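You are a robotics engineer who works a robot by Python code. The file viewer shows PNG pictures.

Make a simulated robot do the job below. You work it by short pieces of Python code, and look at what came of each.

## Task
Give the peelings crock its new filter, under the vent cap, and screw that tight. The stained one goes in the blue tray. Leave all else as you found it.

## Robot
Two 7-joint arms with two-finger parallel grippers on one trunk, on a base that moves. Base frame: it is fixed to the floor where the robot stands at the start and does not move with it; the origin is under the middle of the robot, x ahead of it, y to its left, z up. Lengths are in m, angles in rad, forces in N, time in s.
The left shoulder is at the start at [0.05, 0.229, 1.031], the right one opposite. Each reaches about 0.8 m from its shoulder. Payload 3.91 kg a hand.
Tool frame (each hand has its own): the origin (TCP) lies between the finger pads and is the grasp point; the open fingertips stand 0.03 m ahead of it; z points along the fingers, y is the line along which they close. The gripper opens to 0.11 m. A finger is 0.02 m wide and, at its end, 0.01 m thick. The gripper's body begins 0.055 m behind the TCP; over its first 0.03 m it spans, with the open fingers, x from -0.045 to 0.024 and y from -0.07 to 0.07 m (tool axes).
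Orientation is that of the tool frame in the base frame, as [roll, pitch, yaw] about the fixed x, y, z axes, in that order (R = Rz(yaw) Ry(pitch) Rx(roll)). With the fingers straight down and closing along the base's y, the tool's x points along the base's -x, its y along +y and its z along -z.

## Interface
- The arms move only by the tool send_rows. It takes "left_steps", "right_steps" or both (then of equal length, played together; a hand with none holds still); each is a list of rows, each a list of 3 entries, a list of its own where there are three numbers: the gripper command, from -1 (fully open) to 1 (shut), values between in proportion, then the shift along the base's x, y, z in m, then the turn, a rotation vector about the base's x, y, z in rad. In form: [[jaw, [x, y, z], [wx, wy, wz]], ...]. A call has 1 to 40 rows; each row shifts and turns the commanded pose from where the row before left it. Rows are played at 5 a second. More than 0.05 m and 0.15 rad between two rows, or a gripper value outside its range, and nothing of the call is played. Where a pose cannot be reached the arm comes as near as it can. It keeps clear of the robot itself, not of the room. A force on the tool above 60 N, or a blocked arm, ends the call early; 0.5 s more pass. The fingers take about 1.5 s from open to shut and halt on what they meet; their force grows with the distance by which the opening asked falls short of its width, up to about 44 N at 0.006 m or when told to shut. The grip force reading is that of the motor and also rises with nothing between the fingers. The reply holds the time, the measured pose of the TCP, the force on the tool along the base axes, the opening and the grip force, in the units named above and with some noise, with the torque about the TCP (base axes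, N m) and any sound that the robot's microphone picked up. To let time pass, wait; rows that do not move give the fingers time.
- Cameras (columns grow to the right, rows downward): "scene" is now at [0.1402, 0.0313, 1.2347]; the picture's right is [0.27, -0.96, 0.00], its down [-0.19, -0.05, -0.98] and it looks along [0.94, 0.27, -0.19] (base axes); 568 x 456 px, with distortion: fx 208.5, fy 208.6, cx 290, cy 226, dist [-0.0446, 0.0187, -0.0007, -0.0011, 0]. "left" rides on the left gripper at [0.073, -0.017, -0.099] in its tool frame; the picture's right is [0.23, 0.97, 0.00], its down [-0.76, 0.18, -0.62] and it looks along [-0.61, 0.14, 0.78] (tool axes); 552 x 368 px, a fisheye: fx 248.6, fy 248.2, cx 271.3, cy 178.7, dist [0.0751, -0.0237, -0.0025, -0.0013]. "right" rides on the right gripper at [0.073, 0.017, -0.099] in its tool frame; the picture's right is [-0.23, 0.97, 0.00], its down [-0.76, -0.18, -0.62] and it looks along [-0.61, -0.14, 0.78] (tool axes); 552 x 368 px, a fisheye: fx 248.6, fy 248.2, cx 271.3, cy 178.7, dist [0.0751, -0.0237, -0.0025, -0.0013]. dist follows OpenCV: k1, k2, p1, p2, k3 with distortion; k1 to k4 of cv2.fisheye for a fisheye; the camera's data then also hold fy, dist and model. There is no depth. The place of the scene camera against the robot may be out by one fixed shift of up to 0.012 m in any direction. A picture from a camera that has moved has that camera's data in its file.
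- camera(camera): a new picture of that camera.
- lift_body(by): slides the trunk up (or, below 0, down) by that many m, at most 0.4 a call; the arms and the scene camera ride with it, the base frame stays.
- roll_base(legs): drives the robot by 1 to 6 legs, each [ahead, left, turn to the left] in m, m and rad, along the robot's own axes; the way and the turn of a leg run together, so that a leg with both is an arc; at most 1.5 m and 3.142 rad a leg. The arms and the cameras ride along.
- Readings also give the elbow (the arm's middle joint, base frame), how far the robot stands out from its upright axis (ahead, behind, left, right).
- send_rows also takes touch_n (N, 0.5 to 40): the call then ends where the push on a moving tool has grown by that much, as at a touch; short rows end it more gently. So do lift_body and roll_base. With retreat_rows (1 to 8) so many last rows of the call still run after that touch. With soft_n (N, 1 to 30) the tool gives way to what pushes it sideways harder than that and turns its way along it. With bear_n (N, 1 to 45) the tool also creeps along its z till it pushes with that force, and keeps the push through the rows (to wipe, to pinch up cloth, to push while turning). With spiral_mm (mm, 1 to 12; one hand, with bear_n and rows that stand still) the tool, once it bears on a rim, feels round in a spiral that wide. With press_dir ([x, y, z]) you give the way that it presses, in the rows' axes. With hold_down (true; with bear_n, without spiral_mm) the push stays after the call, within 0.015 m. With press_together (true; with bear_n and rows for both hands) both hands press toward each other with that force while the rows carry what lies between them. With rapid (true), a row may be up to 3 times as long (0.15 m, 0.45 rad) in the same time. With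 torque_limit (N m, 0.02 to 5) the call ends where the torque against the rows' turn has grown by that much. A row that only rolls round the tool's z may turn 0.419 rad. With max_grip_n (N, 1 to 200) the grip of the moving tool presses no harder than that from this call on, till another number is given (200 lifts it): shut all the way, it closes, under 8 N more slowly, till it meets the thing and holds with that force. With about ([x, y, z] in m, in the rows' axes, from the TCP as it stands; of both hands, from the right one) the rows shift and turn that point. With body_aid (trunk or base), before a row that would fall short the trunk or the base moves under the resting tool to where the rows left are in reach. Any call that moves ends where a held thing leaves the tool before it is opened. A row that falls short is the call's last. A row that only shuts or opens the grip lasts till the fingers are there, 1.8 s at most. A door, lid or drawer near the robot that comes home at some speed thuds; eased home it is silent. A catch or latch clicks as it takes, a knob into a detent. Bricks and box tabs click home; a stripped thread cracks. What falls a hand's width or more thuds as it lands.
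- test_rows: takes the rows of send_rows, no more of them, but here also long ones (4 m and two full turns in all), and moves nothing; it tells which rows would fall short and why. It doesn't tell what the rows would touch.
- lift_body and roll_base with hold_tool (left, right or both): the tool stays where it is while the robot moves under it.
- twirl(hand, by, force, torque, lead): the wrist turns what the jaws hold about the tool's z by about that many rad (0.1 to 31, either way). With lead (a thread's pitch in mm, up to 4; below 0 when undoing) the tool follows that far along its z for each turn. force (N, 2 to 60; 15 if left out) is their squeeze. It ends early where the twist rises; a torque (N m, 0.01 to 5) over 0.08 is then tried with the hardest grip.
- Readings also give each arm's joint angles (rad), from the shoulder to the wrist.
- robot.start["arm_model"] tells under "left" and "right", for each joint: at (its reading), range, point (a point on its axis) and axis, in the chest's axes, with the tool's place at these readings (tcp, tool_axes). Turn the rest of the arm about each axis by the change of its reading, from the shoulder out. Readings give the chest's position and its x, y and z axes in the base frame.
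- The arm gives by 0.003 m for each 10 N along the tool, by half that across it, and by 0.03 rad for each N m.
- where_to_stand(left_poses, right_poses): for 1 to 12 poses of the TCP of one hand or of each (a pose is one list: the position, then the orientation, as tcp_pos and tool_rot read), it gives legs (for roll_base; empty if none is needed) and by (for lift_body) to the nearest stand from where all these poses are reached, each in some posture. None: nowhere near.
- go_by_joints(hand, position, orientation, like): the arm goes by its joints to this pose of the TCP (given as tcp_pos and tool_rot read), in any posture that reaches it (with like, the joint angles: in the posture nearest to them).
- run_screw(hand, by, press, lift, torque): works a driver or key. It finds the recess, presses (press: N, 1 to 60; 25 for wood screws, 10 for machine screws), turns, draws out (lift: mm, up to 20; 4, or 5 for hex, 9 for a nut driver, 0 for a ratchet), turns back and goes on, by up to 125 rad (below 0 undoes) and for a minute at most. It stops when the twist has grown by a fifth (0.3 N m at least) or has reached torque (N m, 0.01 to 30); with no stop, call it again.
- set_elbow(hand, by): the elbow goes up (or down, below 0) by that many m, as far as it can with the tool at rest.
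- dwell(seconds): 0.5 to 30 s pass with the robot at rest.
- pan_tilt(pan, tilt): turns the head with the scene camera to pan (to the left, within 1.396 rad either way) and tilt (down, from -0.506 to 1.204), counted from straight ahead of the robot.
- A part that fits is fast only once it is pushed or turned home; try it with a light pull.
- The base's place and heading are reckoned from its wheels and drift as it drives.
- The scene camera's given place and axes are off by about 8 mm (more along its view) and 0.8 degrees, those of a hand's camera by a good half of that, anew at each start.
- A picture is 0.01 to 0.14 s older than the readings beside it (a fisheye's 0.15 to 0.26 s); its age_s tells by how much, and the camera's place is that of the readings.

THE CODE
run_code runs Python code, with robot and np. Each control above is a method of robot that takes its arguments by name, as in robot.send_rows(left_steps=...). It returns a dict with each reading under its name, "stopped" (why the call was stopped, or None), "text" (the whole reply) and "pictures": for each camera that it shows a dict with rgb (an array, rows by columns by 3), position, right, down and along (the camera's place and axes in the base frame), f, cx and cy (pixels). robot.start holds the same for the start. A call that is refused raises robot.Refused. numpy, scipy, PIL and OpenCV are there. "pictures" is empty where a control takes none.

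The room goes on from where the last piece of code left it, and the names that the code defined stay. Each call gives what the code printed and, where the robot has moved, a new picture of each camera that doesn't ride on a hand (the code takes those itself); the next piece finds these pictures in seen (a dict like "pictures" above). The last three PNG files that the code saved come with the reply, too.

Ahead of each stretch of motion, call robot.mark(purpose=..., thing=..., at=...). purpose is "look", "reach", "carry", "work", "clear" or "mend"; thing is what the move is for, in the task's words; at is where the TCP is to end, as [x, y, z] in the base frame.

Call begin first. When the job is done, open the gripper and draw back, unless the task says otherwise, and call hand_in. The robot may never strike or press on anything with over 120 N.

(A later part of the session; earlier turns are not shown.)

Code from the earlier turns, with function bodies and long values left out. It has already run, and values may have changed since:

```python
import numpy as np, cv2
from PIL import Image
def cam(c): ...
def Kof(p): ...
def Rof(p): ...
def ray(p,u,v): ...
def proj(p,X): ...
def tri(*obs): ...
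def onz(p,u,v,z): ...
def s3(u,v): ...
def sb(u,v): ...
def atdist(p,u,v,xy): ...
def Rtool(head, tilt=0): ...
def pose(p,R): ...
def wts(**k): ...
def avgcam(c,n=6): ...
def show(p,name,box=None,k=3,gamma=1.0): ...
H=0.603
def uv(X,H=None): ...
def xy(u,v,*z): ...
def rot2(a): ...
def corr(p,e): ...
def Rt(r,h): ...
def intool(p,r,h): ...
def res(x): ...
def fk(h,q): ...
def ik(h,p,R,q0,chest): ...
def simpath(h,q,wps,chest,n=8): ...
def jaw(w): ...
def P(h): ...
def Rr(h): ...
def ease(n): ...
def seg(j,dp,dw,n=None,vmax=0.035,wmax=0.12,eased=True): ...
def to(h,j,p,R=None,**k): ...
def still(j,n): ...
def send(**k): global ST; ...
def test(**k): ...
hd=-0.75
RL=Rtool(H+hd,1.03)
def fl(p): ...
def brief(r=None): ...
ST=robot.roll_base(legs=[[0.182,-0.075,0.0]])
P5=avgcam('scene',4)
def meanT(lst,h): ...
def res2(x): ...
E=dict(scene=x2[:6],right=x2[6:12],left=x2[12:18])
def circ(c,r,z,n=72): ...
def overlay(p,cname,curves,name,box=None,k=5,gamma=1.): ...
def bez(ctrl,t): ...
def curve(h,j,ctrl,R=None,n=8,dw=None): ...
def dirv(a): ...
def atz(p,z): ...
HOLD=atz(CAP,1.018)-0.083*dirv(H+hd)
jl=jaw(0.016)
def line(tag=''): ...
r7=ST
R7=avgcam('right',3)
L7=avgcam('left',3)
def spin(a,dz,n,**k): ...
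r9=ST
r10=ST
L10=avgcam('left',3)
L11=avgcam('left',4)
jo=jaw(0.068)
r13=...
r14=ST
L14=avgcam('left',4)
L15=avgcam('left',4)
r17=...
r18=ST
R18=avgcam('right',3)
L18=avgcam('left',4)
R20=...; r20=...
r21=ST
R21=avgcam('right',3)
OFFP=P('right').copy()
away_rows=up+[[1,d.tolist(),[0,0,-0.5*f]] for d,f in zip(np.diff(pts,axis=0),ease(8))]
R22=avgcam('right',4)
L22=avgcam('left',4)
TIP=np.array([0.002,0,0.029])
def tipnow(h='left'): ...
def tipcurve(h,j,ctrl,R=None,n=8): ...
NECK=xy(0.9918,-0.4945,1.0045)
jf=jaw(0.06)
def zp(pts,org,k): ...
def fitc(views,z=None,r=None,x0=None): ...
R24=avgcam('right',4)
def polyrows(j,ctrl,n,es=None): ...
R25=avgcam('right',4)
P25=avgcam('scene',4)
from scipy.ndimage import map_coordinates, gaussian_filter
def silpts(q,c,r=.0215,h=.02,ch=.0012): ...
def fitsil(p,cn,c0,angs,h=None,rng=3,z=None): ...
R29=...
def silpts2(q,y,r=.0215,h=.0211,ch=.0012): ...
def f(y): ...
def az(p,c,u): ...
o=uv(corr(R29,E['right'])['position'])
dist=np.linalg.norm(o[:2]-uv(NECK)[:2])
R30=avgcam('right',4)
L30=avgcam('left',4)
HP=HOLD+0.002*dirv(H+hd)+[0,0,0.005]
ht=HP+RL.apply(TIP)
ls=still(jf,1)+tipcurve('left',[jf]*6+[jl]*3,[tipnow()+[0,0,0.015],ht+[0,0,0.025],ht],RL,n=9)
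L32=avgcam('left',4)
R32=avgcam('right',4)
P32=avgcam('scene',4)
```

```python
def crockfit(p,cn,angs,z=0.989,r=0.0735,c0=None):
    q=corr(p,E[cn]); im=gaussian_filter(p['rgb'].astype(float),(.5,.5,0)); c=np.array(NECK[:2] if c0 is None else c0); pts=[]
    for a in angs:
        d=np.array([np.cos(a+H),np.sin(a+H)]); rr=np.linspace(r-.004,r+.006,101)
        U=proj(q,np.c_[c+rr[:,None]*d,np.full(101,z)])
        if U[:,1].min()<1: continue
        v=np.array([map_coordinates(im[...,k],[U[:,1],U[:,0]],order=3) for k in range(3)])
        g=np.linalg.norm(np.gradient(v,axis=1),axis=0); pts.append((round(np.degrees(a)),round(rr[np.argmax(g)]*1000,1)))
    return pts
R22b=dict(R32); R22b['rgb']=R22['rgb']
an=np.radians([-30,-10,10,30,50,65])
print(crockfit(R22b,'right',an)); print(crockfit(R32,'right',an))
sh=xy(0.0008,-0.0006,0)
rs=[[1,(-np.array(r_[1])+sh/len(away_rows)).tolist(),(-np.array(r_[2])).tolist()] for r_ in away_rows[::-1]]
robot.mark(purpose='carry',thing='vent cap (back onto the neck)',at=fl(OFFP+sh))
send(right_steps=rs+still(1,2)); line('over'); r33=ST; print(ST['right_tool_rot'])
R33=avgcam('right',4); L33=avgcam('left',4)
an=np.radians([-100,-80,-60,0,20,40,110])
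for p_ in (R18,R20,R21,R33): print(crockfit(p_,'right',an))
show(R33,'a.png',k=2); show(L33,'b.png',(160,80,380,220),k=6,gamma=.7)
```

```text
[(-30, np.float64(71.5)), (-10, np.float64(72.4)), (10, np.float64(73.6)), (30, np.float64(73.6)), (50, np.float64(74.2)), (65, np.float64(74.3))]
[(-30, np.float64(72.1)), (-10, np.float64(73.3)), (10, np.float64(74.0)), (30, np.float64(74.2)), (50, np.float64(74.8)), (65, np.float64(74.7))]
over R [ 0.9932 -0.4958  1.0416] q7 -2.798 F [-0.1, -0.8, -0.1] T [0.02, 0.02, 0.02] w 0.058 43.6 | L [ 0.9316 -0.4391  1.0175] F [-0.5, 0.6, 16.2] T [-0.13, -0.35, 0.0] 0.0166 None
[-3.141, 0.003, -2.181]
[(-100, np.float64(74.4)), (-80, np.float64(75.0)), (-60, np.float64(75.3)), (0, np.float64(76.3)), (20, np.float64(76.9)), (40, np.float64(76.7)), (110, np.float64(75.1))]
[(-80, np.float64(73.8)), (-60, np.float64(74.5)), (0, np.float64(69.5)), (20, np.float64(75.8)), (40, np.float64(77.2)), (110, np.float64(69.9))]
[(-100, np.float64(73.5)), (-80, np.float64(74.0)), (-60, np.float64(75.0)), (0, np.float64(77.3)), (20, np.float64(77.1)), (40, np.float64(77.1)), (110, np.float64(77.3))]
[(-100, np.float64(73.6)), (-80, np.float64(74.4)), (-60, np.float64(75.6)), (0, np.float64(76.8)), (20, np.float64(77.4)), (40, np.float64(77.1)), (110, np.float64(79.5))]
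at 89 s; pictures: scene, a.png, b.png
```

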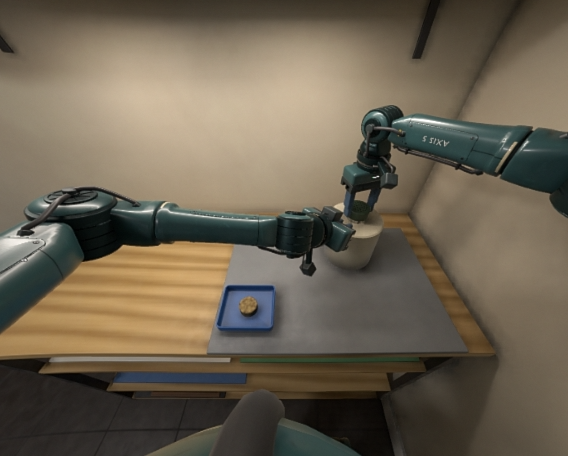

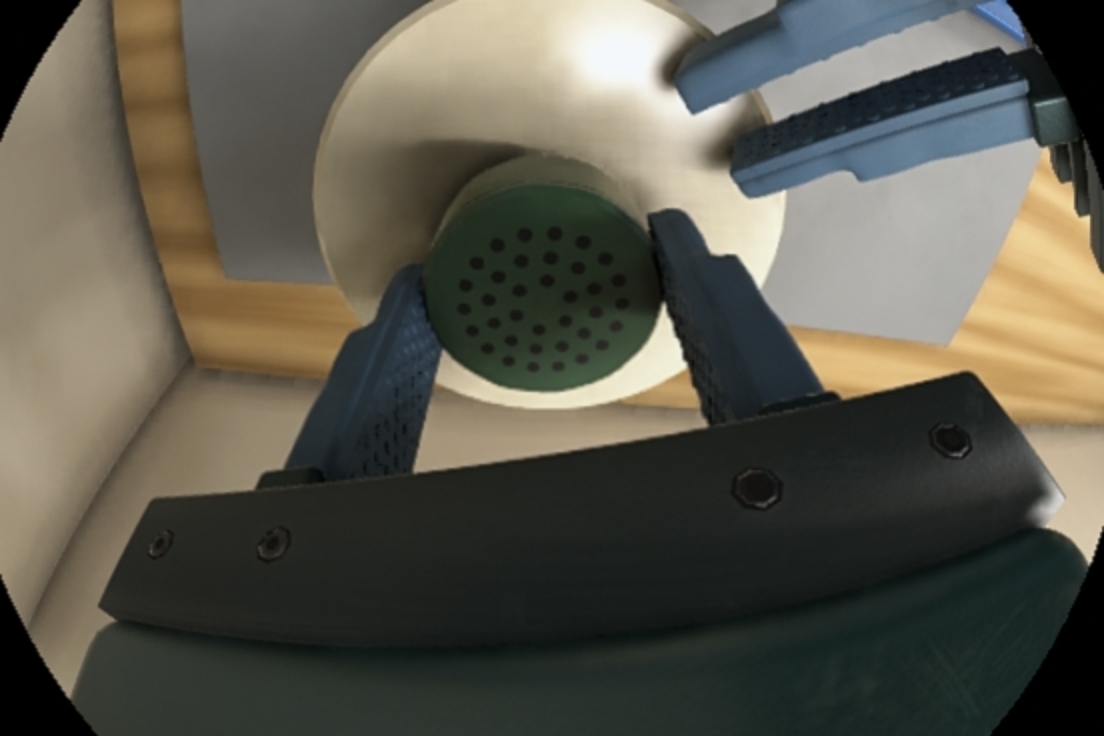

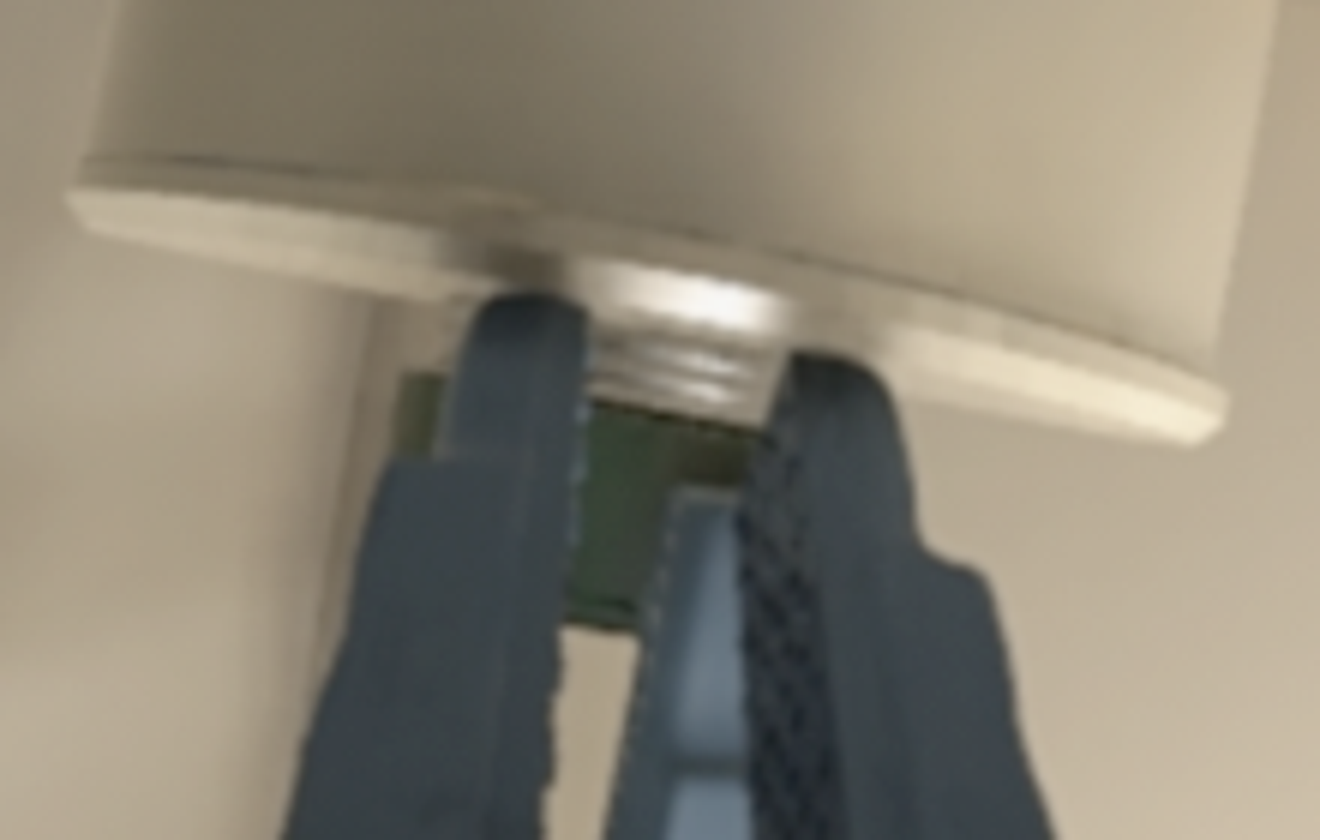

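```python
robot.mark(purpose='work',thing='vent cap (screw on)',at=fl(xy(0.9922,-0.4946,1.031)))
send(right_steps=[[1,xy(-0.001,0.0012,-0.0005).tolist(),[0,0,0]]]); line('centre')
a=5.6
send(right_steps=still(1,3)+seg(1,[0,0,-a*0.003/6.283],[0,0,-a],n=19,eased=False)+still(1,2),bear_n=5,torque_limit=0.5); line('5.6'); r34=ST; brief()
R34=avgcam('right',3); L34=avgcam('left',4)
show(R34,'a.png',k=2); show(L34,'b.png',(160,80,380,220),k=6,gamma=.7)
```

```text
centre R [ 0.9934 -0.4952  1.0408] q7 -2.794 F [-0.6, 0.0, -0.4] T [0.01, -0.02, -0.01] w 0.058 43.7 | L [ 0.9316 -0.4391  1.0175] F [-0.6, -0.5, 16.9] T [-0.09, -0.36, -0.04] 0.0166 None
5.6 R [ 0.9929 -0.4952  1.0357] q7 2.796 F [0.7, -0.4, 5.3] T [-0.04, 0.06, 0.02] w 0.058 43.5 | L [ 0.9305 -0.4396  1.0166] F [0.1, 0.9, 17.2] T [-0.14, -0.36, 0.0] 0.0166 None
left uv [ 0.9305 -0.4396  1.0166] rot [3.132, 1.054, 2.985] F [0.1, 0.9, 17.2] T [-0.14, -0.36, 0.0] w 0.0166 g 0.1 
   q [1.375, 0.225, -1.721, 1.684, -2.775, 0.766, -1.895] elbow [ 0.7654 -0.0351  1.1652]
right uv [ 0.9929 -0.4952  1.0357] rot [3.141, 0.0, -1.495] F [0.7, -0.4, 5.3] T [-0.04, 0.06, 0.02] w 0.058 g 43.5 
   q [1.663, 0.494, -1.745, 1.197, -1.445, 1.48, 2.796] elbow [ 0.7511 -0.6687  1.2516]
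t 94.9 stopped None out [0.633, 0.295, 0.334, 0.426] chest [ 0.4167 -0.3154  1.226 ] 0.612
>> right joints allow a turn about the tool's z of: [0.175, -5.76]
>> stops so far: 1
at 95 s; pictures: scene, a.png, b.png
```

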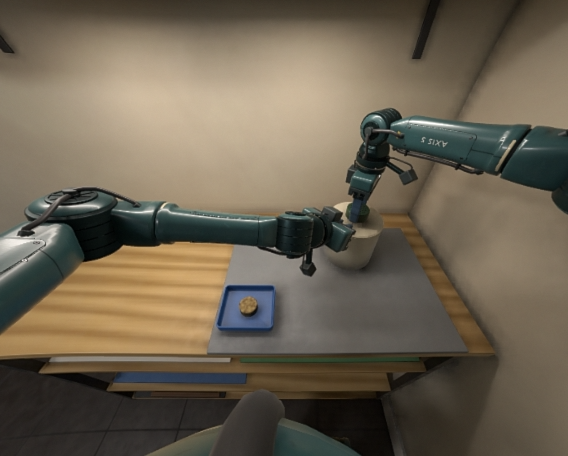

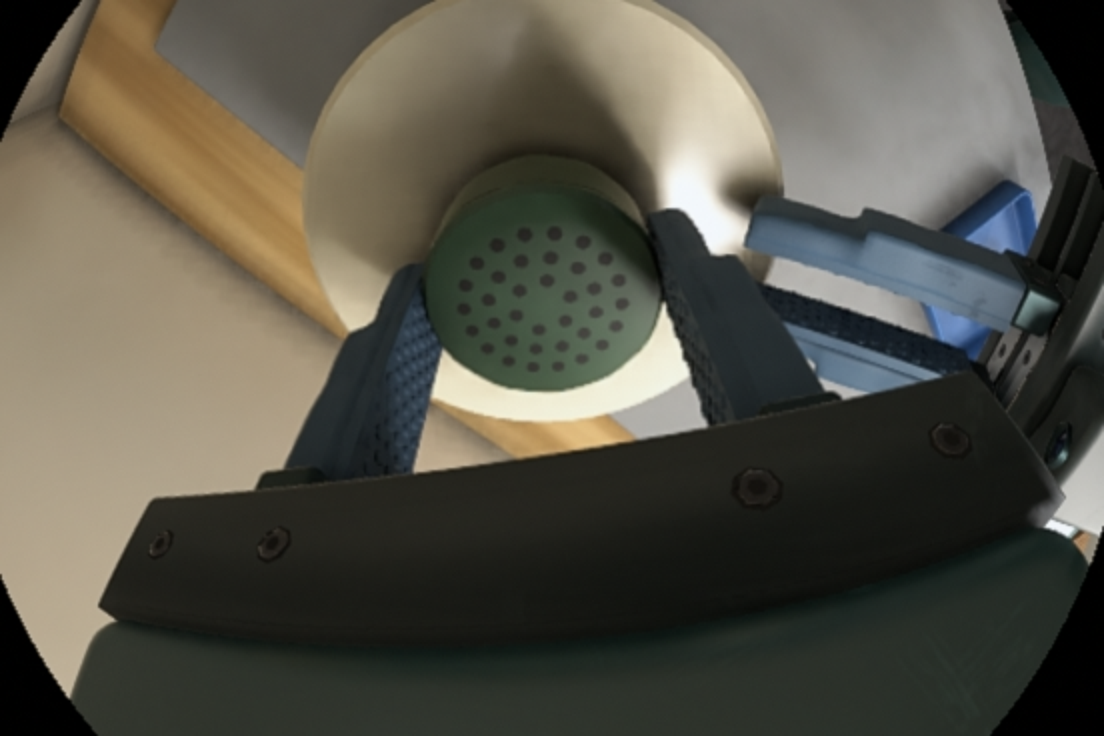

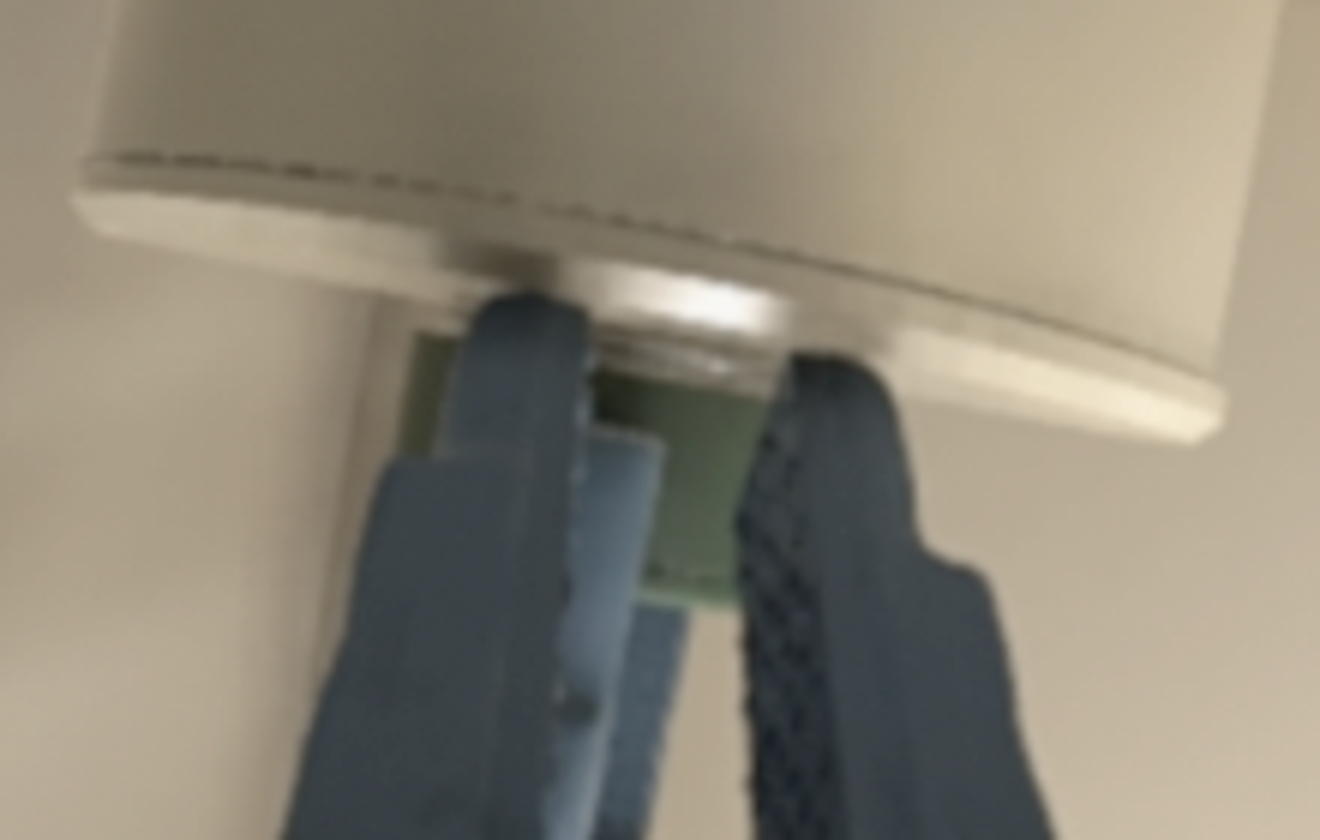

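```python
a=5.7
send(right_steps=still(jo,1)+seg(jo,[0,0,0.001],[0,0,a],n=15,eased=False)+still(jo,1)); line('back')
if not ST['stopped']:
    send(right_steps=still(1,1)); line('grip'); R35=avgcam('right',2)
    if np.linalg.norm(ST['right_force'])<12:
        send(right_steps=seg(1,[0,0,-a*0.003/6.283],[0,0,-a],n=18,eased=False)+still(1,2),torque_limit=0.5); line('11.3')
r36=ST; brief()
R36=avgcam('right',3); L36=avgcam('left',4)
show(R36,'a.png',k=2); show(L36,'b.png',(160,80,380,220),k=6,gamma=.7)
```

```text
back R [ 0.991  -0.496   1.0354] q7 -2.887 F [-0.5, 0.2, -0.4] T [0.03, 0.02, -0.03] w 0.0679 0.2 | L [ 0.9306 -0.4397  1.0166] F [0.1, 1.0, 18.8] T [-0.14, -0.35, 0.0] 0.0166 None
grip R [ 0.9912 -0.4962  1.0353] q7 -2.889 F [1.5, -0.3, 0.2] T [0.01, 0.05, 0.03] w 0.058 43.4 | L [ 0.9306 -0.4397  1.0166] F [0.1, 0.7, 17.3] T [-0.11, -0.41, -0.01] 0.0166 None
11.3 R [ 0.9902 -0.4964  1.0317] q7 2.805 F [-0.7, -5.6, 2.9] T [0.06, 0.02, 0.03] w 0.058 44.1 | L [ 0.9305 -0.44    1.0167] F [1.2, 0.4, 17.8] T [-0.1, -0.38, 0.01] 0.0166 None
left uv [ 0.9305 -0.44    1.0167] rot [3.132, 1.054, 2.985] F [1.2, 0.4, 17.8] T [-0.1, -0.38, 0.01] w 0.0166 g 0.1 
   q [1.379, 0.225, -1.728, 1.682, -2.779, 0.764, -1.887] elbow [ 0.7658 -0.0359  1.1689]
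right uv [ 0.9902 -0.4964  1.0317] rot [3.14, -0.004, -1.501] F [-0.7, -5.6, 2.9] T [0.06, 0.02, 0.03] w 0.058 g 44.1 
   q [1.651, 0.497, -1.738, 1.199, -1.457, 1.48, 2.805] elbow [ 0.7551 -0.6755  1.2479]
t 104.2 stopped None out [0.632, 0.295, 0.333, 0.427] chest [ 0.4172 -0.3165  1.2283] 0.612
>> right joints allow a turn about the tool's z of: [0.175, -5.76]
>> stops so far: 1
at 104 s; pictures: scene, a.png, b.png
```

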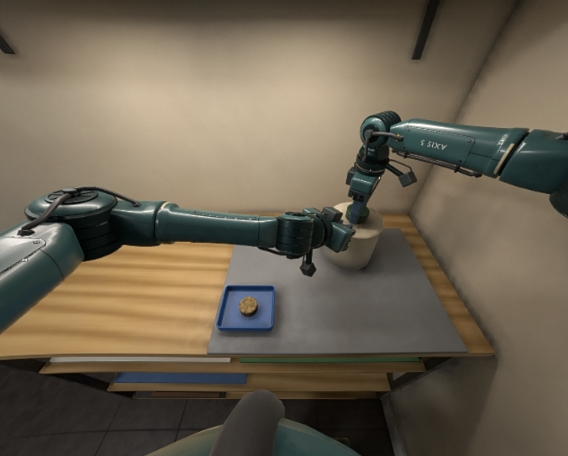

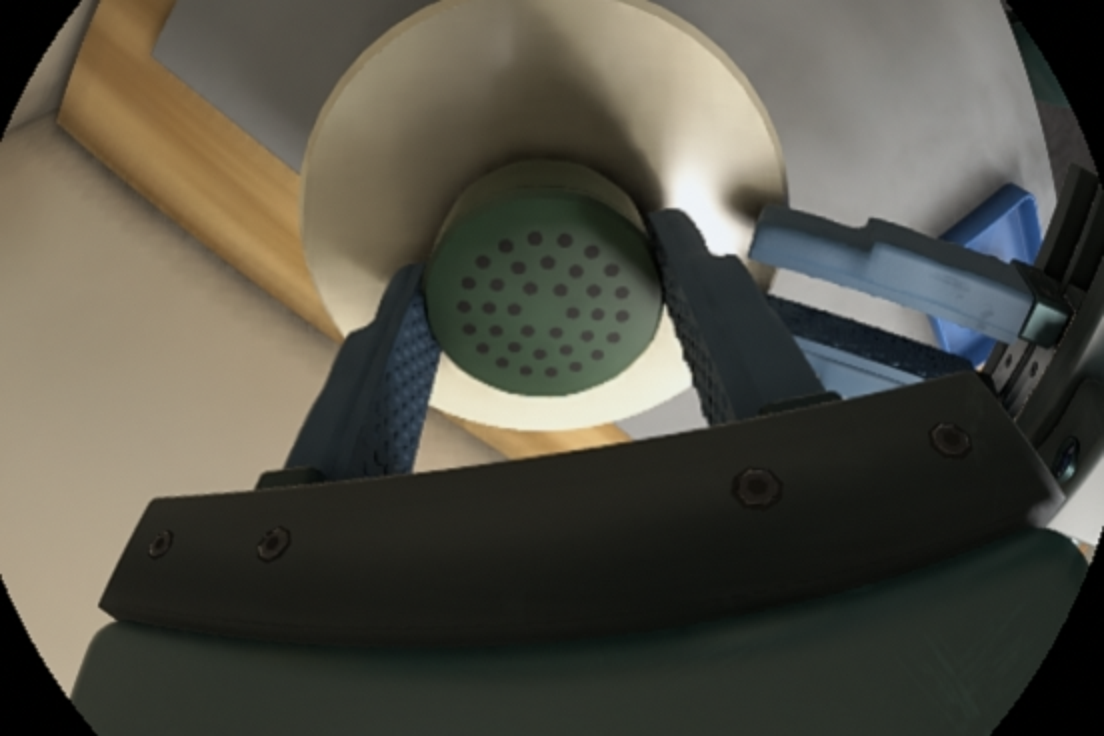

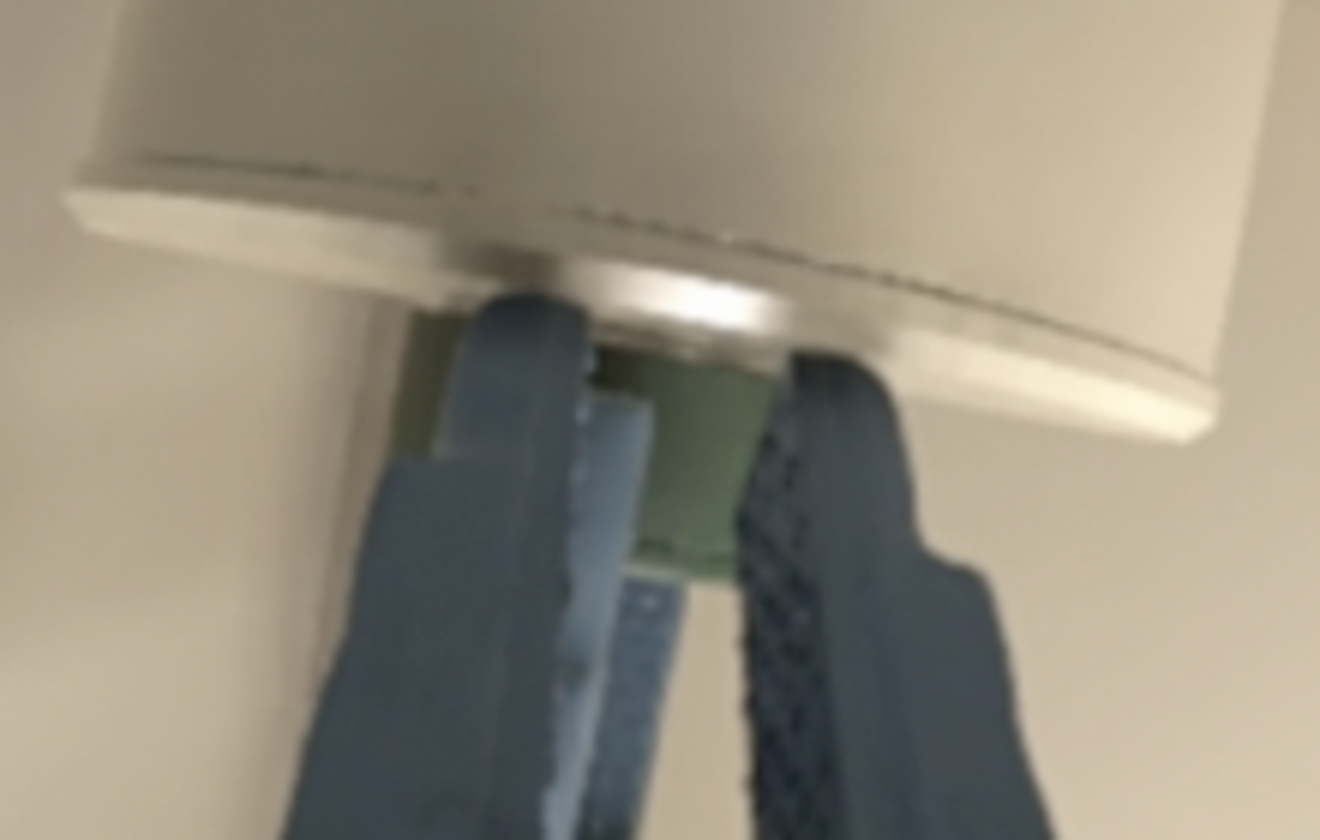

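```python
def edge_v(p,cols,v0,v1):
    im=gaussian_filter(p['rgb'].astype(float).mean(2),.6); out=[]
    for c in cols:
        vs=np.linspace(v0,v1,200); val=map_coordinates(im,[vs,np.full(200,c)],order=3); g=np.abs(np.gradient(val)); g=np.clip(g-.5*g.max(),0,None); out.append((vs*g).sum()/g.sum())
    return np.mean(out)
for n,p_ in [('0',L7),('5.7',L10),('5.7',L11),('9.9',L14),('9.9',L15),('15.5',L18),('a',L34),('b',L36)]:
    capb=edge_v(p_,[230,231,232],126,143); rimL=edge_v(p_,range(196,212),120,129); rimR=edge_v(p_,range(335,350),149,158)
    top=edge_v(p_,[276.5,277.5],170,186) if n in('0','a','b') else np.nan
    top2=edge_v(p_,[260,262,264],170,186) if n not in('0','a','b') else np.nan
    print(n,np.round([capb,rimL,rimR,capb-rimL,top-(rimL+rimR)/2,top2-(rimL*.6+rimR*.4)],2))
```

```text
0 [127.8  123.83 151.     3.98  36.59    nan]
5.7 [131.51 123.58 150.99   7.93    nan  41.1 ]
5.7 [131.52 123.83 150.88   7.69    nan  41.  ]
9.9 [134.5  123.71 150.98  10.79    nan  44.09]
9.9 [134.54 123.88 150.88  10.66    nan  44.05]
15.5 [138.09 123.78 150.84  14.31    nan  47.96]
a [134.6  124.03 150.72  10.57  42.81    nan]
b [131.02 124.08 150.63   6.94  39.13    nan]
at 104 s; pictures: none, as the robot has not moved
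```

```python
a=5.55
send(right_steps=still(jo,1)+seg(jo,[0.0003,-0.0006,0.0012],[0,0,a],n=14,eased=False)+still(jo,1)); line('back')
if not ST['stopped']:
    send(right_steps=still(1,1)); line('grip'); R37=avgcam('right',2); q0=ST['right_joint angles'][6]
    if np.linalg.norm(ST['right_force'])<12:
        steps=[0.33]*9+[0.27,0.2,0.14]+[0.09]*3+[0.045]*25
        send(right_steps=[[1,[0,0,-d*0.003/6.283],[0,0,-d]] for d in steps],torque_limit=0.6); line('last'); print('turned',ST['right_joint angles'][6]-q0)
r38=ST; brief()
R38=avgcam('right',3); L38=avgcam('left',4)
p_=L38; print(edge_v(p_,[230,231,232],124,143)-edge_v(p_,range(196,212),120,129), edge_v(L7,[230,231,232],124,143)-edge_v(L7,range(196,212),120,129))
show(R38,'a.png',k=2); show(L38,'b.png',(160,80,380,220),k=6,gamma=.7); show(R37,'c.png',k=2)
```

```text
back R [ 0.9916 -0.4948  1.0333] q7 -2.745 F [-0.9, -0.1, 0.5] T [-0.01, -0.03, 0.02] w 0.0679 0.0 | L [ 0.9306 -0.4397  1.0166] F [-0.5, -0.4, 17.5] T [-0.12, -0.39, 0.02] 0.0166 None
grip R [ 0.9907 -0.4954  1.0326] q7 -2.744 F [1.6, -1.5, 0.6] T [-0.03, 0.09, 0.0] w 0.0584 43.8 | L [ 0.9308 -0.4399  1.0167] F [0.1, 0.9, 18.0] T [-0.13, -0.37, -0.01] 0.0166 None
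last R [ 0.9917 -0.4953  1.0314] q7 2.217 F [-1.5, -4.5, 2.1] T [-0.07, 0.28, 0.51] w 0.0584 43.7 | L [ 0.9305 -0.4396  1.0167] F [-0.7, 0.6, 17.4] T [-0.09, -0.36, 0.01] 0.0166 None
turned 4.961
left uv [ 0.9305 -0.4396  1.0167] rot [3.132, 1.054, 2.985] F [-0.7, 0.6, 17.4] T [-0.09, -0.36, 0.01] w 0.0166 g 0.0 
   q [1.375, 0.225, -1.728, 1.681, -2.78, 0.763, -1.885] elbow [ 0.7672 -0.0349  1.1645]
right uv [ 0.9917 -0.4953  1.0314] rot [3.137, 0.003, -0.91] F [-1.5, -4.5, 2.1] T [-0.07, 0.28, 0.51] w 0.0584 g 43.7 
   q [1.625, 0.499, -1.7, 1.199, -1.484, 1.496, 2.217] elbow [ 0.7524 -0.6739  1.2446]
t 119.1 stopped None out [0.629, 0.295, 0.334, 0.426] chest [ 0.4164 -0.316   1.2294] 0.612
>> right joints allow a turn about the tool's z of: [0.698, -5.236]
>> stops so far: 1
4.915068045139151 3.9750695043692446
at 119 s; pictures: scene, a.png, b.png, c.png
```

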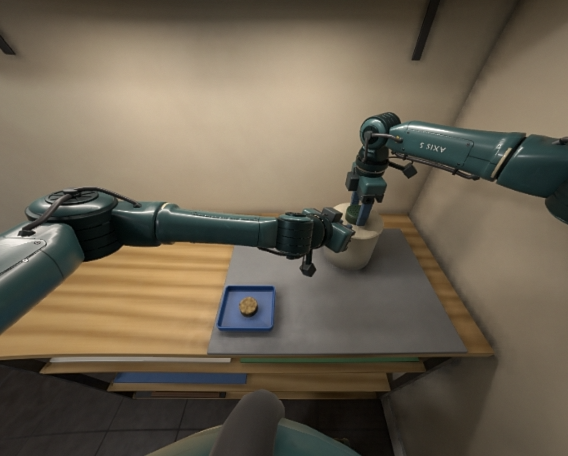

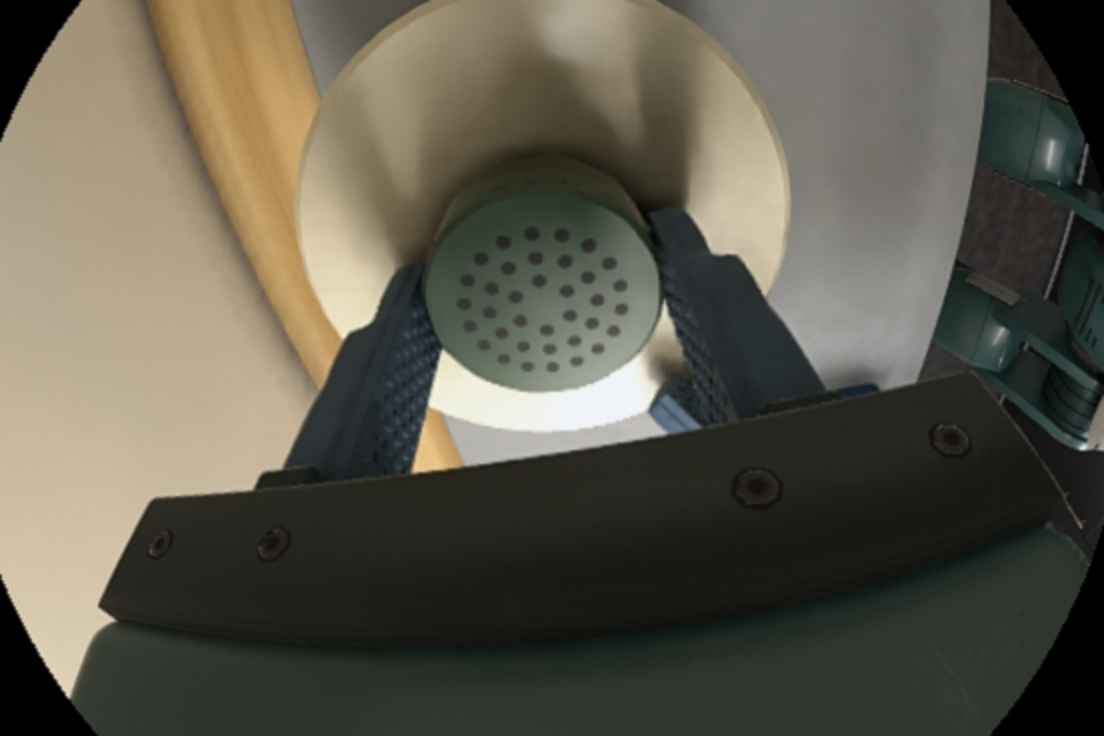

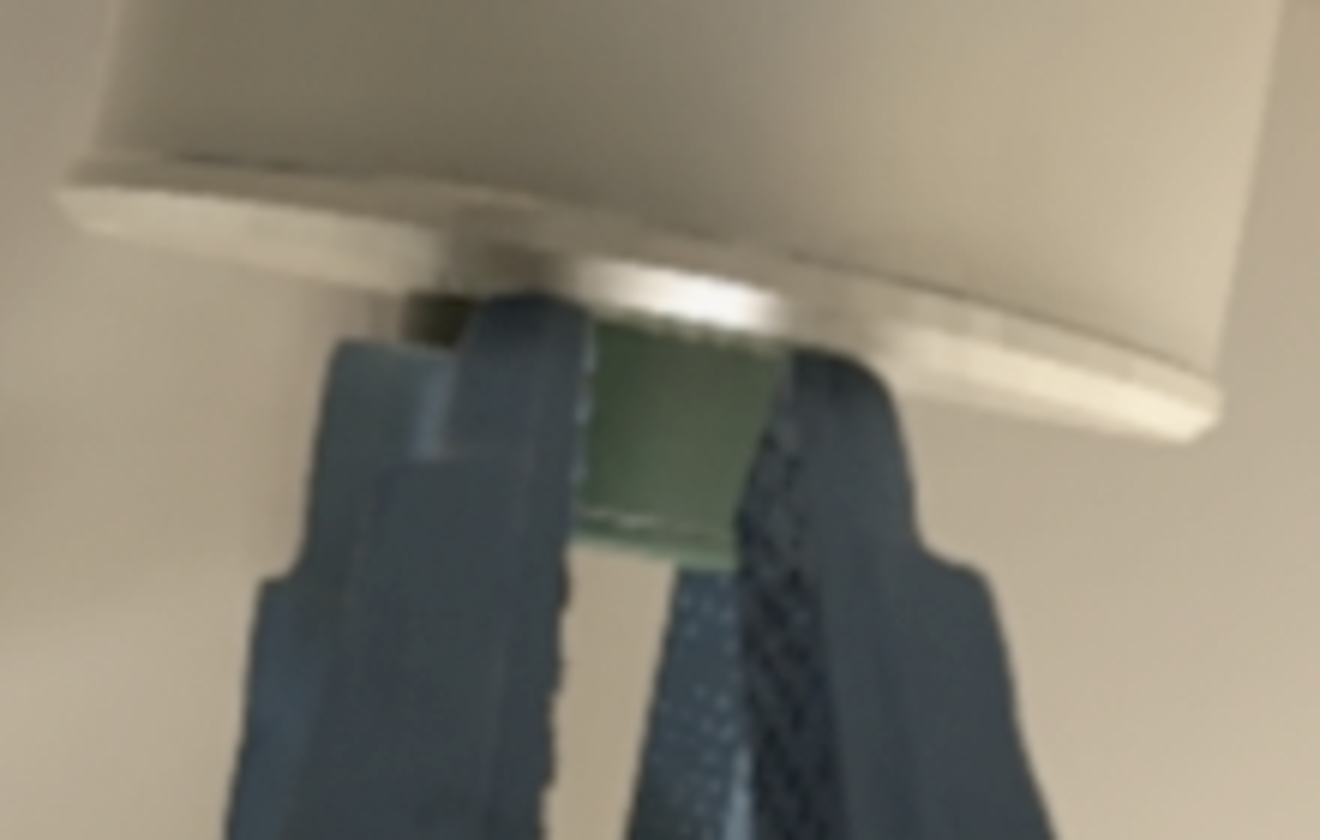

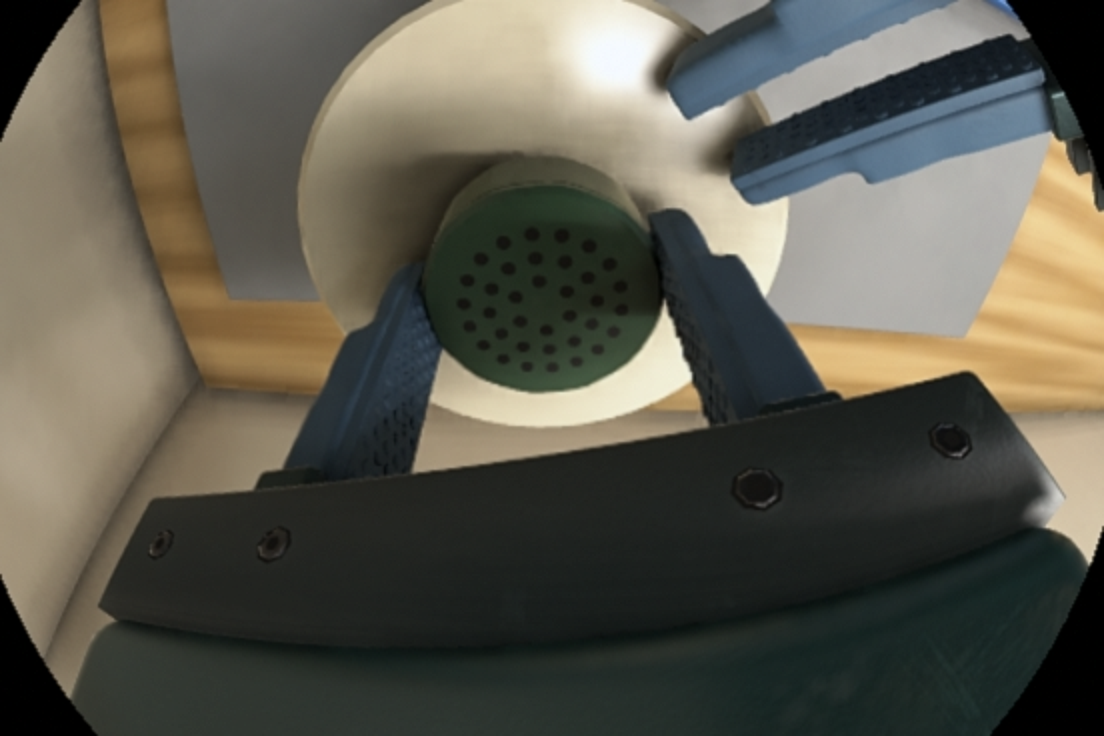

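```python
for k in range(7):
    send(right_steps=[[1,[0,0,0],[0,0,-0.03]]],torque_limit=0.7); line(str(k))
    if ST['stopped'] or ST['right_ft_torque'][2]>1.0 or np.hypot(*ST['left_force'][:2])>5: break
r39=ST; print(ST['right_tool_rot'])
R39=avgcam('right',3); L39=avgcam('left',4)
for p_ in (L7,L38,L39):
    print(edge_v(p_,[276.5,277.5],170,186)-(edge_v(p_,range(196,212),120,129)+edge_v(p_,range(335,350),149,158))/2, edge_v(p_,[260,262,264],168,186)-(.6*edge_v(p_,range(196,212),120,129)+.4*edge_v(p_,range(335,350),149,158)))
show(R39,'a.png',k=2); show(L39,'b.png',(160,80,380,220),k=6,gamma=.7)
```

```text
0 R [ 0.9917 -0.4955  1.0315] q7 2.248 F [-0.6, -5.0, 2.1] T [0.03, 0.16, 0.5] w 0.0584 44.1 | L [ 0.9305 -0.4398  1.0167] F [-0.5, 0.9, 16.9] T [-0.12, -0.34, 0.03] 0.0166 None
1 R [ 0.9905 -0.4965  1.031 ] q7 2.276 F [0.1, -4.1, 1.9] T [-0.08, 0.27, 0.46] w 0.0584 44.1 | L [ 0.9306 -0.4397  1.0167] F [0.3, 0.6, 17.4] T [-0.11, -0.37, 0.03] 0.0166 None
2 R [ 0.9907 -0.496   1.031 ] q7 2.304 F [-1.1, -5.9, 2.8] T [0.03, -0.17, 0.55] w 0.0584 44.1 | L [ 0.9303 -0.4397  1.0167] F [-0.8, 0.8, 16.9] T [-0.15, -0.33, 0.03] 0.0166 None
3 R [ 0.9905 -0.496   1.031 ] q7 2.335 F [-1.2, -5.9, 2.3] T [-0.04, 0.3, 0.52] w 0.0584 43.5 | L [ 0.9305 -0.4398  1.0167] F [-0.3, 0.2, 18.4] T [-0.09, -0.33, -0.01] 0.0166 None
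4 R [ 0.991  -0.4958  1.0311] q7 2.365 F [-1.6, -6.1, 5.0] T [0.09, 0.01, 0.6] w 0.0584 44.2 | L [ 0.9306 -0.4395  1.0167] F [-0.4, 0.5, 18.4] T [-0.13, -0.5, 0.0] 0.0166 None
5 R [ 0.9911 -0.4957  1.0311] q7 2.4 F [-1.8, -4.1, 3.0] T [0.03, 0.0, 0.52] w 0.0584 44.3 | L [ 0.9306 -0.4395  1.0167] F [0.5, 1.1, 18.3] T [-0.13, -0.38, 0.05] 0.0166 None
6 R [ 0.9909 -0.4961  1.0311] q7 2.424 F [-0.6, -5.4, 1.8] T [-0.11, 0.34, 0.6] w 0.0584 44.1 | L [ 0.9306 -0.4398  1.0167] F [0.4, 0.3, 18.9] T [-0.11, -0.33, 0.05] 0.0166 None
[3.136, -0.001, -1.119]
36.59289105582977 48.464439287164254
37.32690573761917 35.934185024325785
36.9026569509779 35.98058430883074
at 122 s; pictures: scene, a.png, b.png
```

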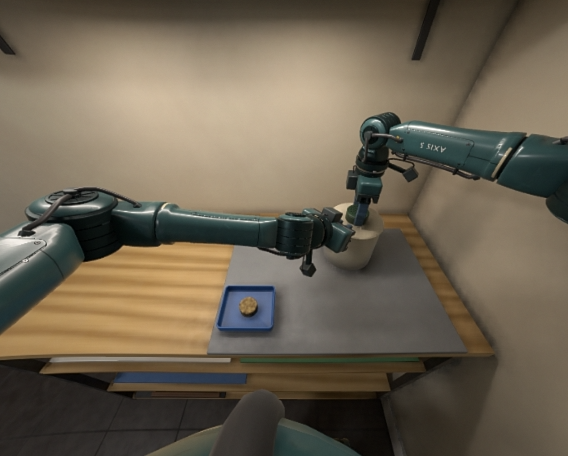

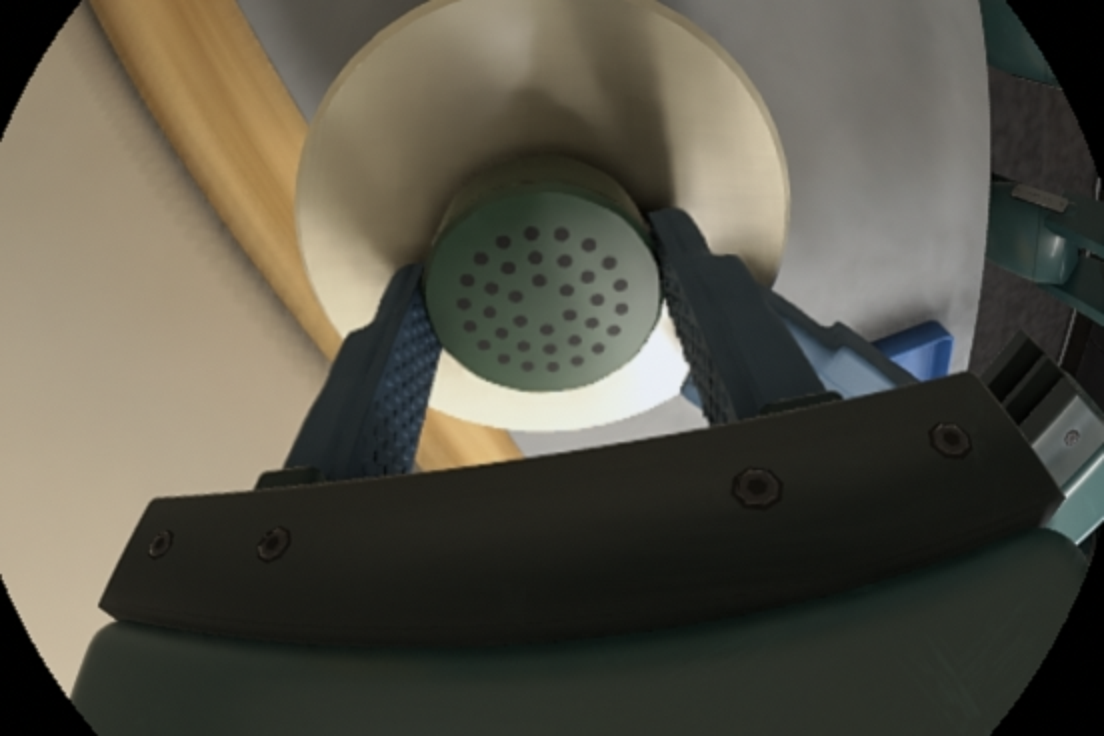

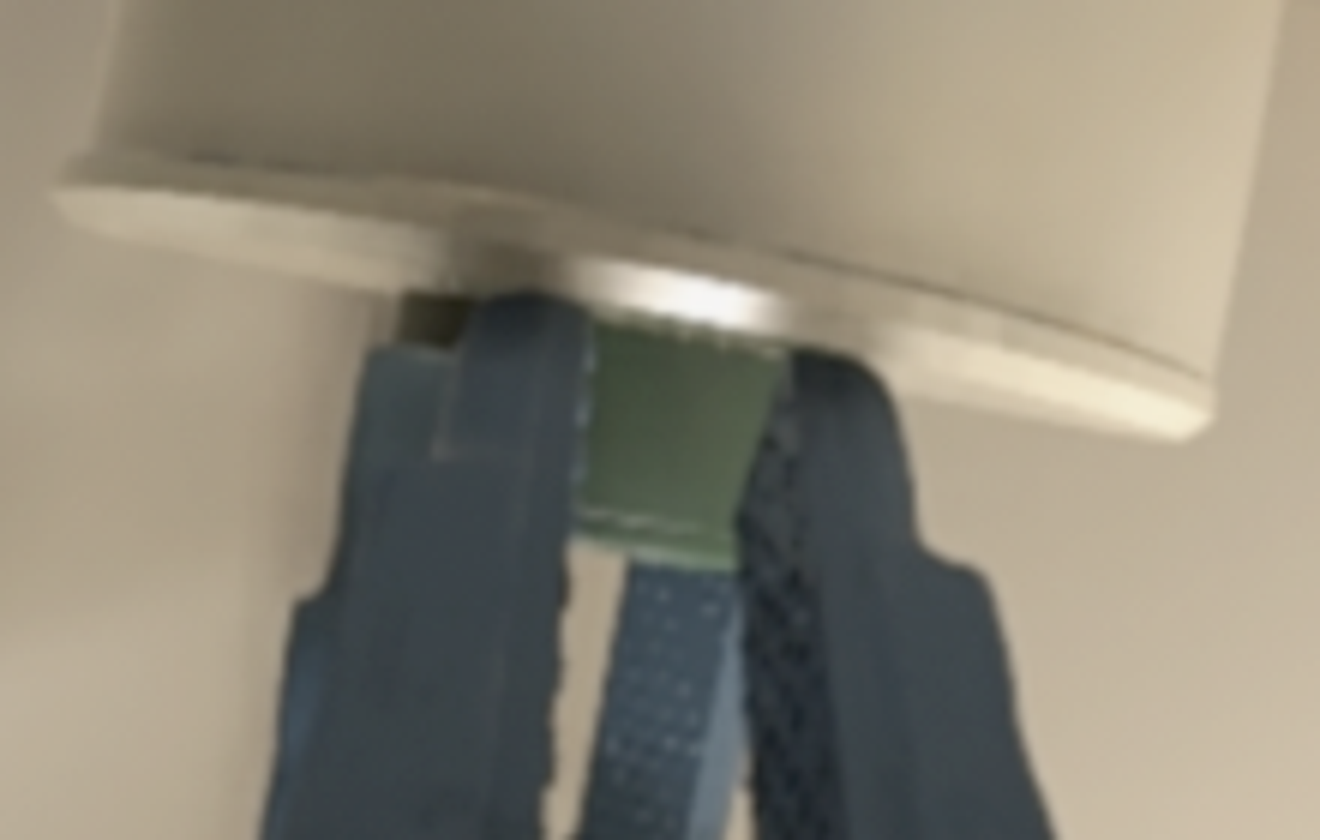

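```python
L39b=avgcam('left',16)
def hp(p,box,s1=.8,s2=5,g=25):
    im=np.log(p['rgb'].astype(float).mean(2)+1); d=gaussian_filter(im,s1)-gaussian_filter(im,s2)
    return np.clip(128+d*g*150,0,255).astype(np.uint8)[box[1]:box[3],box[0]:box[2]]
box=(160,0,390,150)
ims=[hp(p_,box) for p_ in (L7,L22,L32,L36,L38,L39b)]
Image.fromarray(np.vstack([np.hstack(ims[:2]),np.hstack(ims[2:4]),np.hstack(ims[4:])])).resize((1380,1350),Image.BICUBIC).save('a.png')
P39=avgcam('scene',16)
ims=[hp(p_,(320,200,390,275),.5,3,12) for p_ in (P5,P25,P32,P39)]
Image.fromarray(np.hstack(ims)).resize((280*6,75*6),Image.BICUBIC).save('b.png')
R39b=avgcam('right',12)
ims=[hp(p_,(140,0,410,225)) for p_ in (R7,R36,R38,R39b)]
Image.fromarray(np.vstack([np.hstack(ims[:2]),np.hstack(ims[2:4])])).resize((1620,1350),Image.BICUBIC).save('c.png')
```

```text
at 122 s; pictures: a.png, b.png, c.png
```

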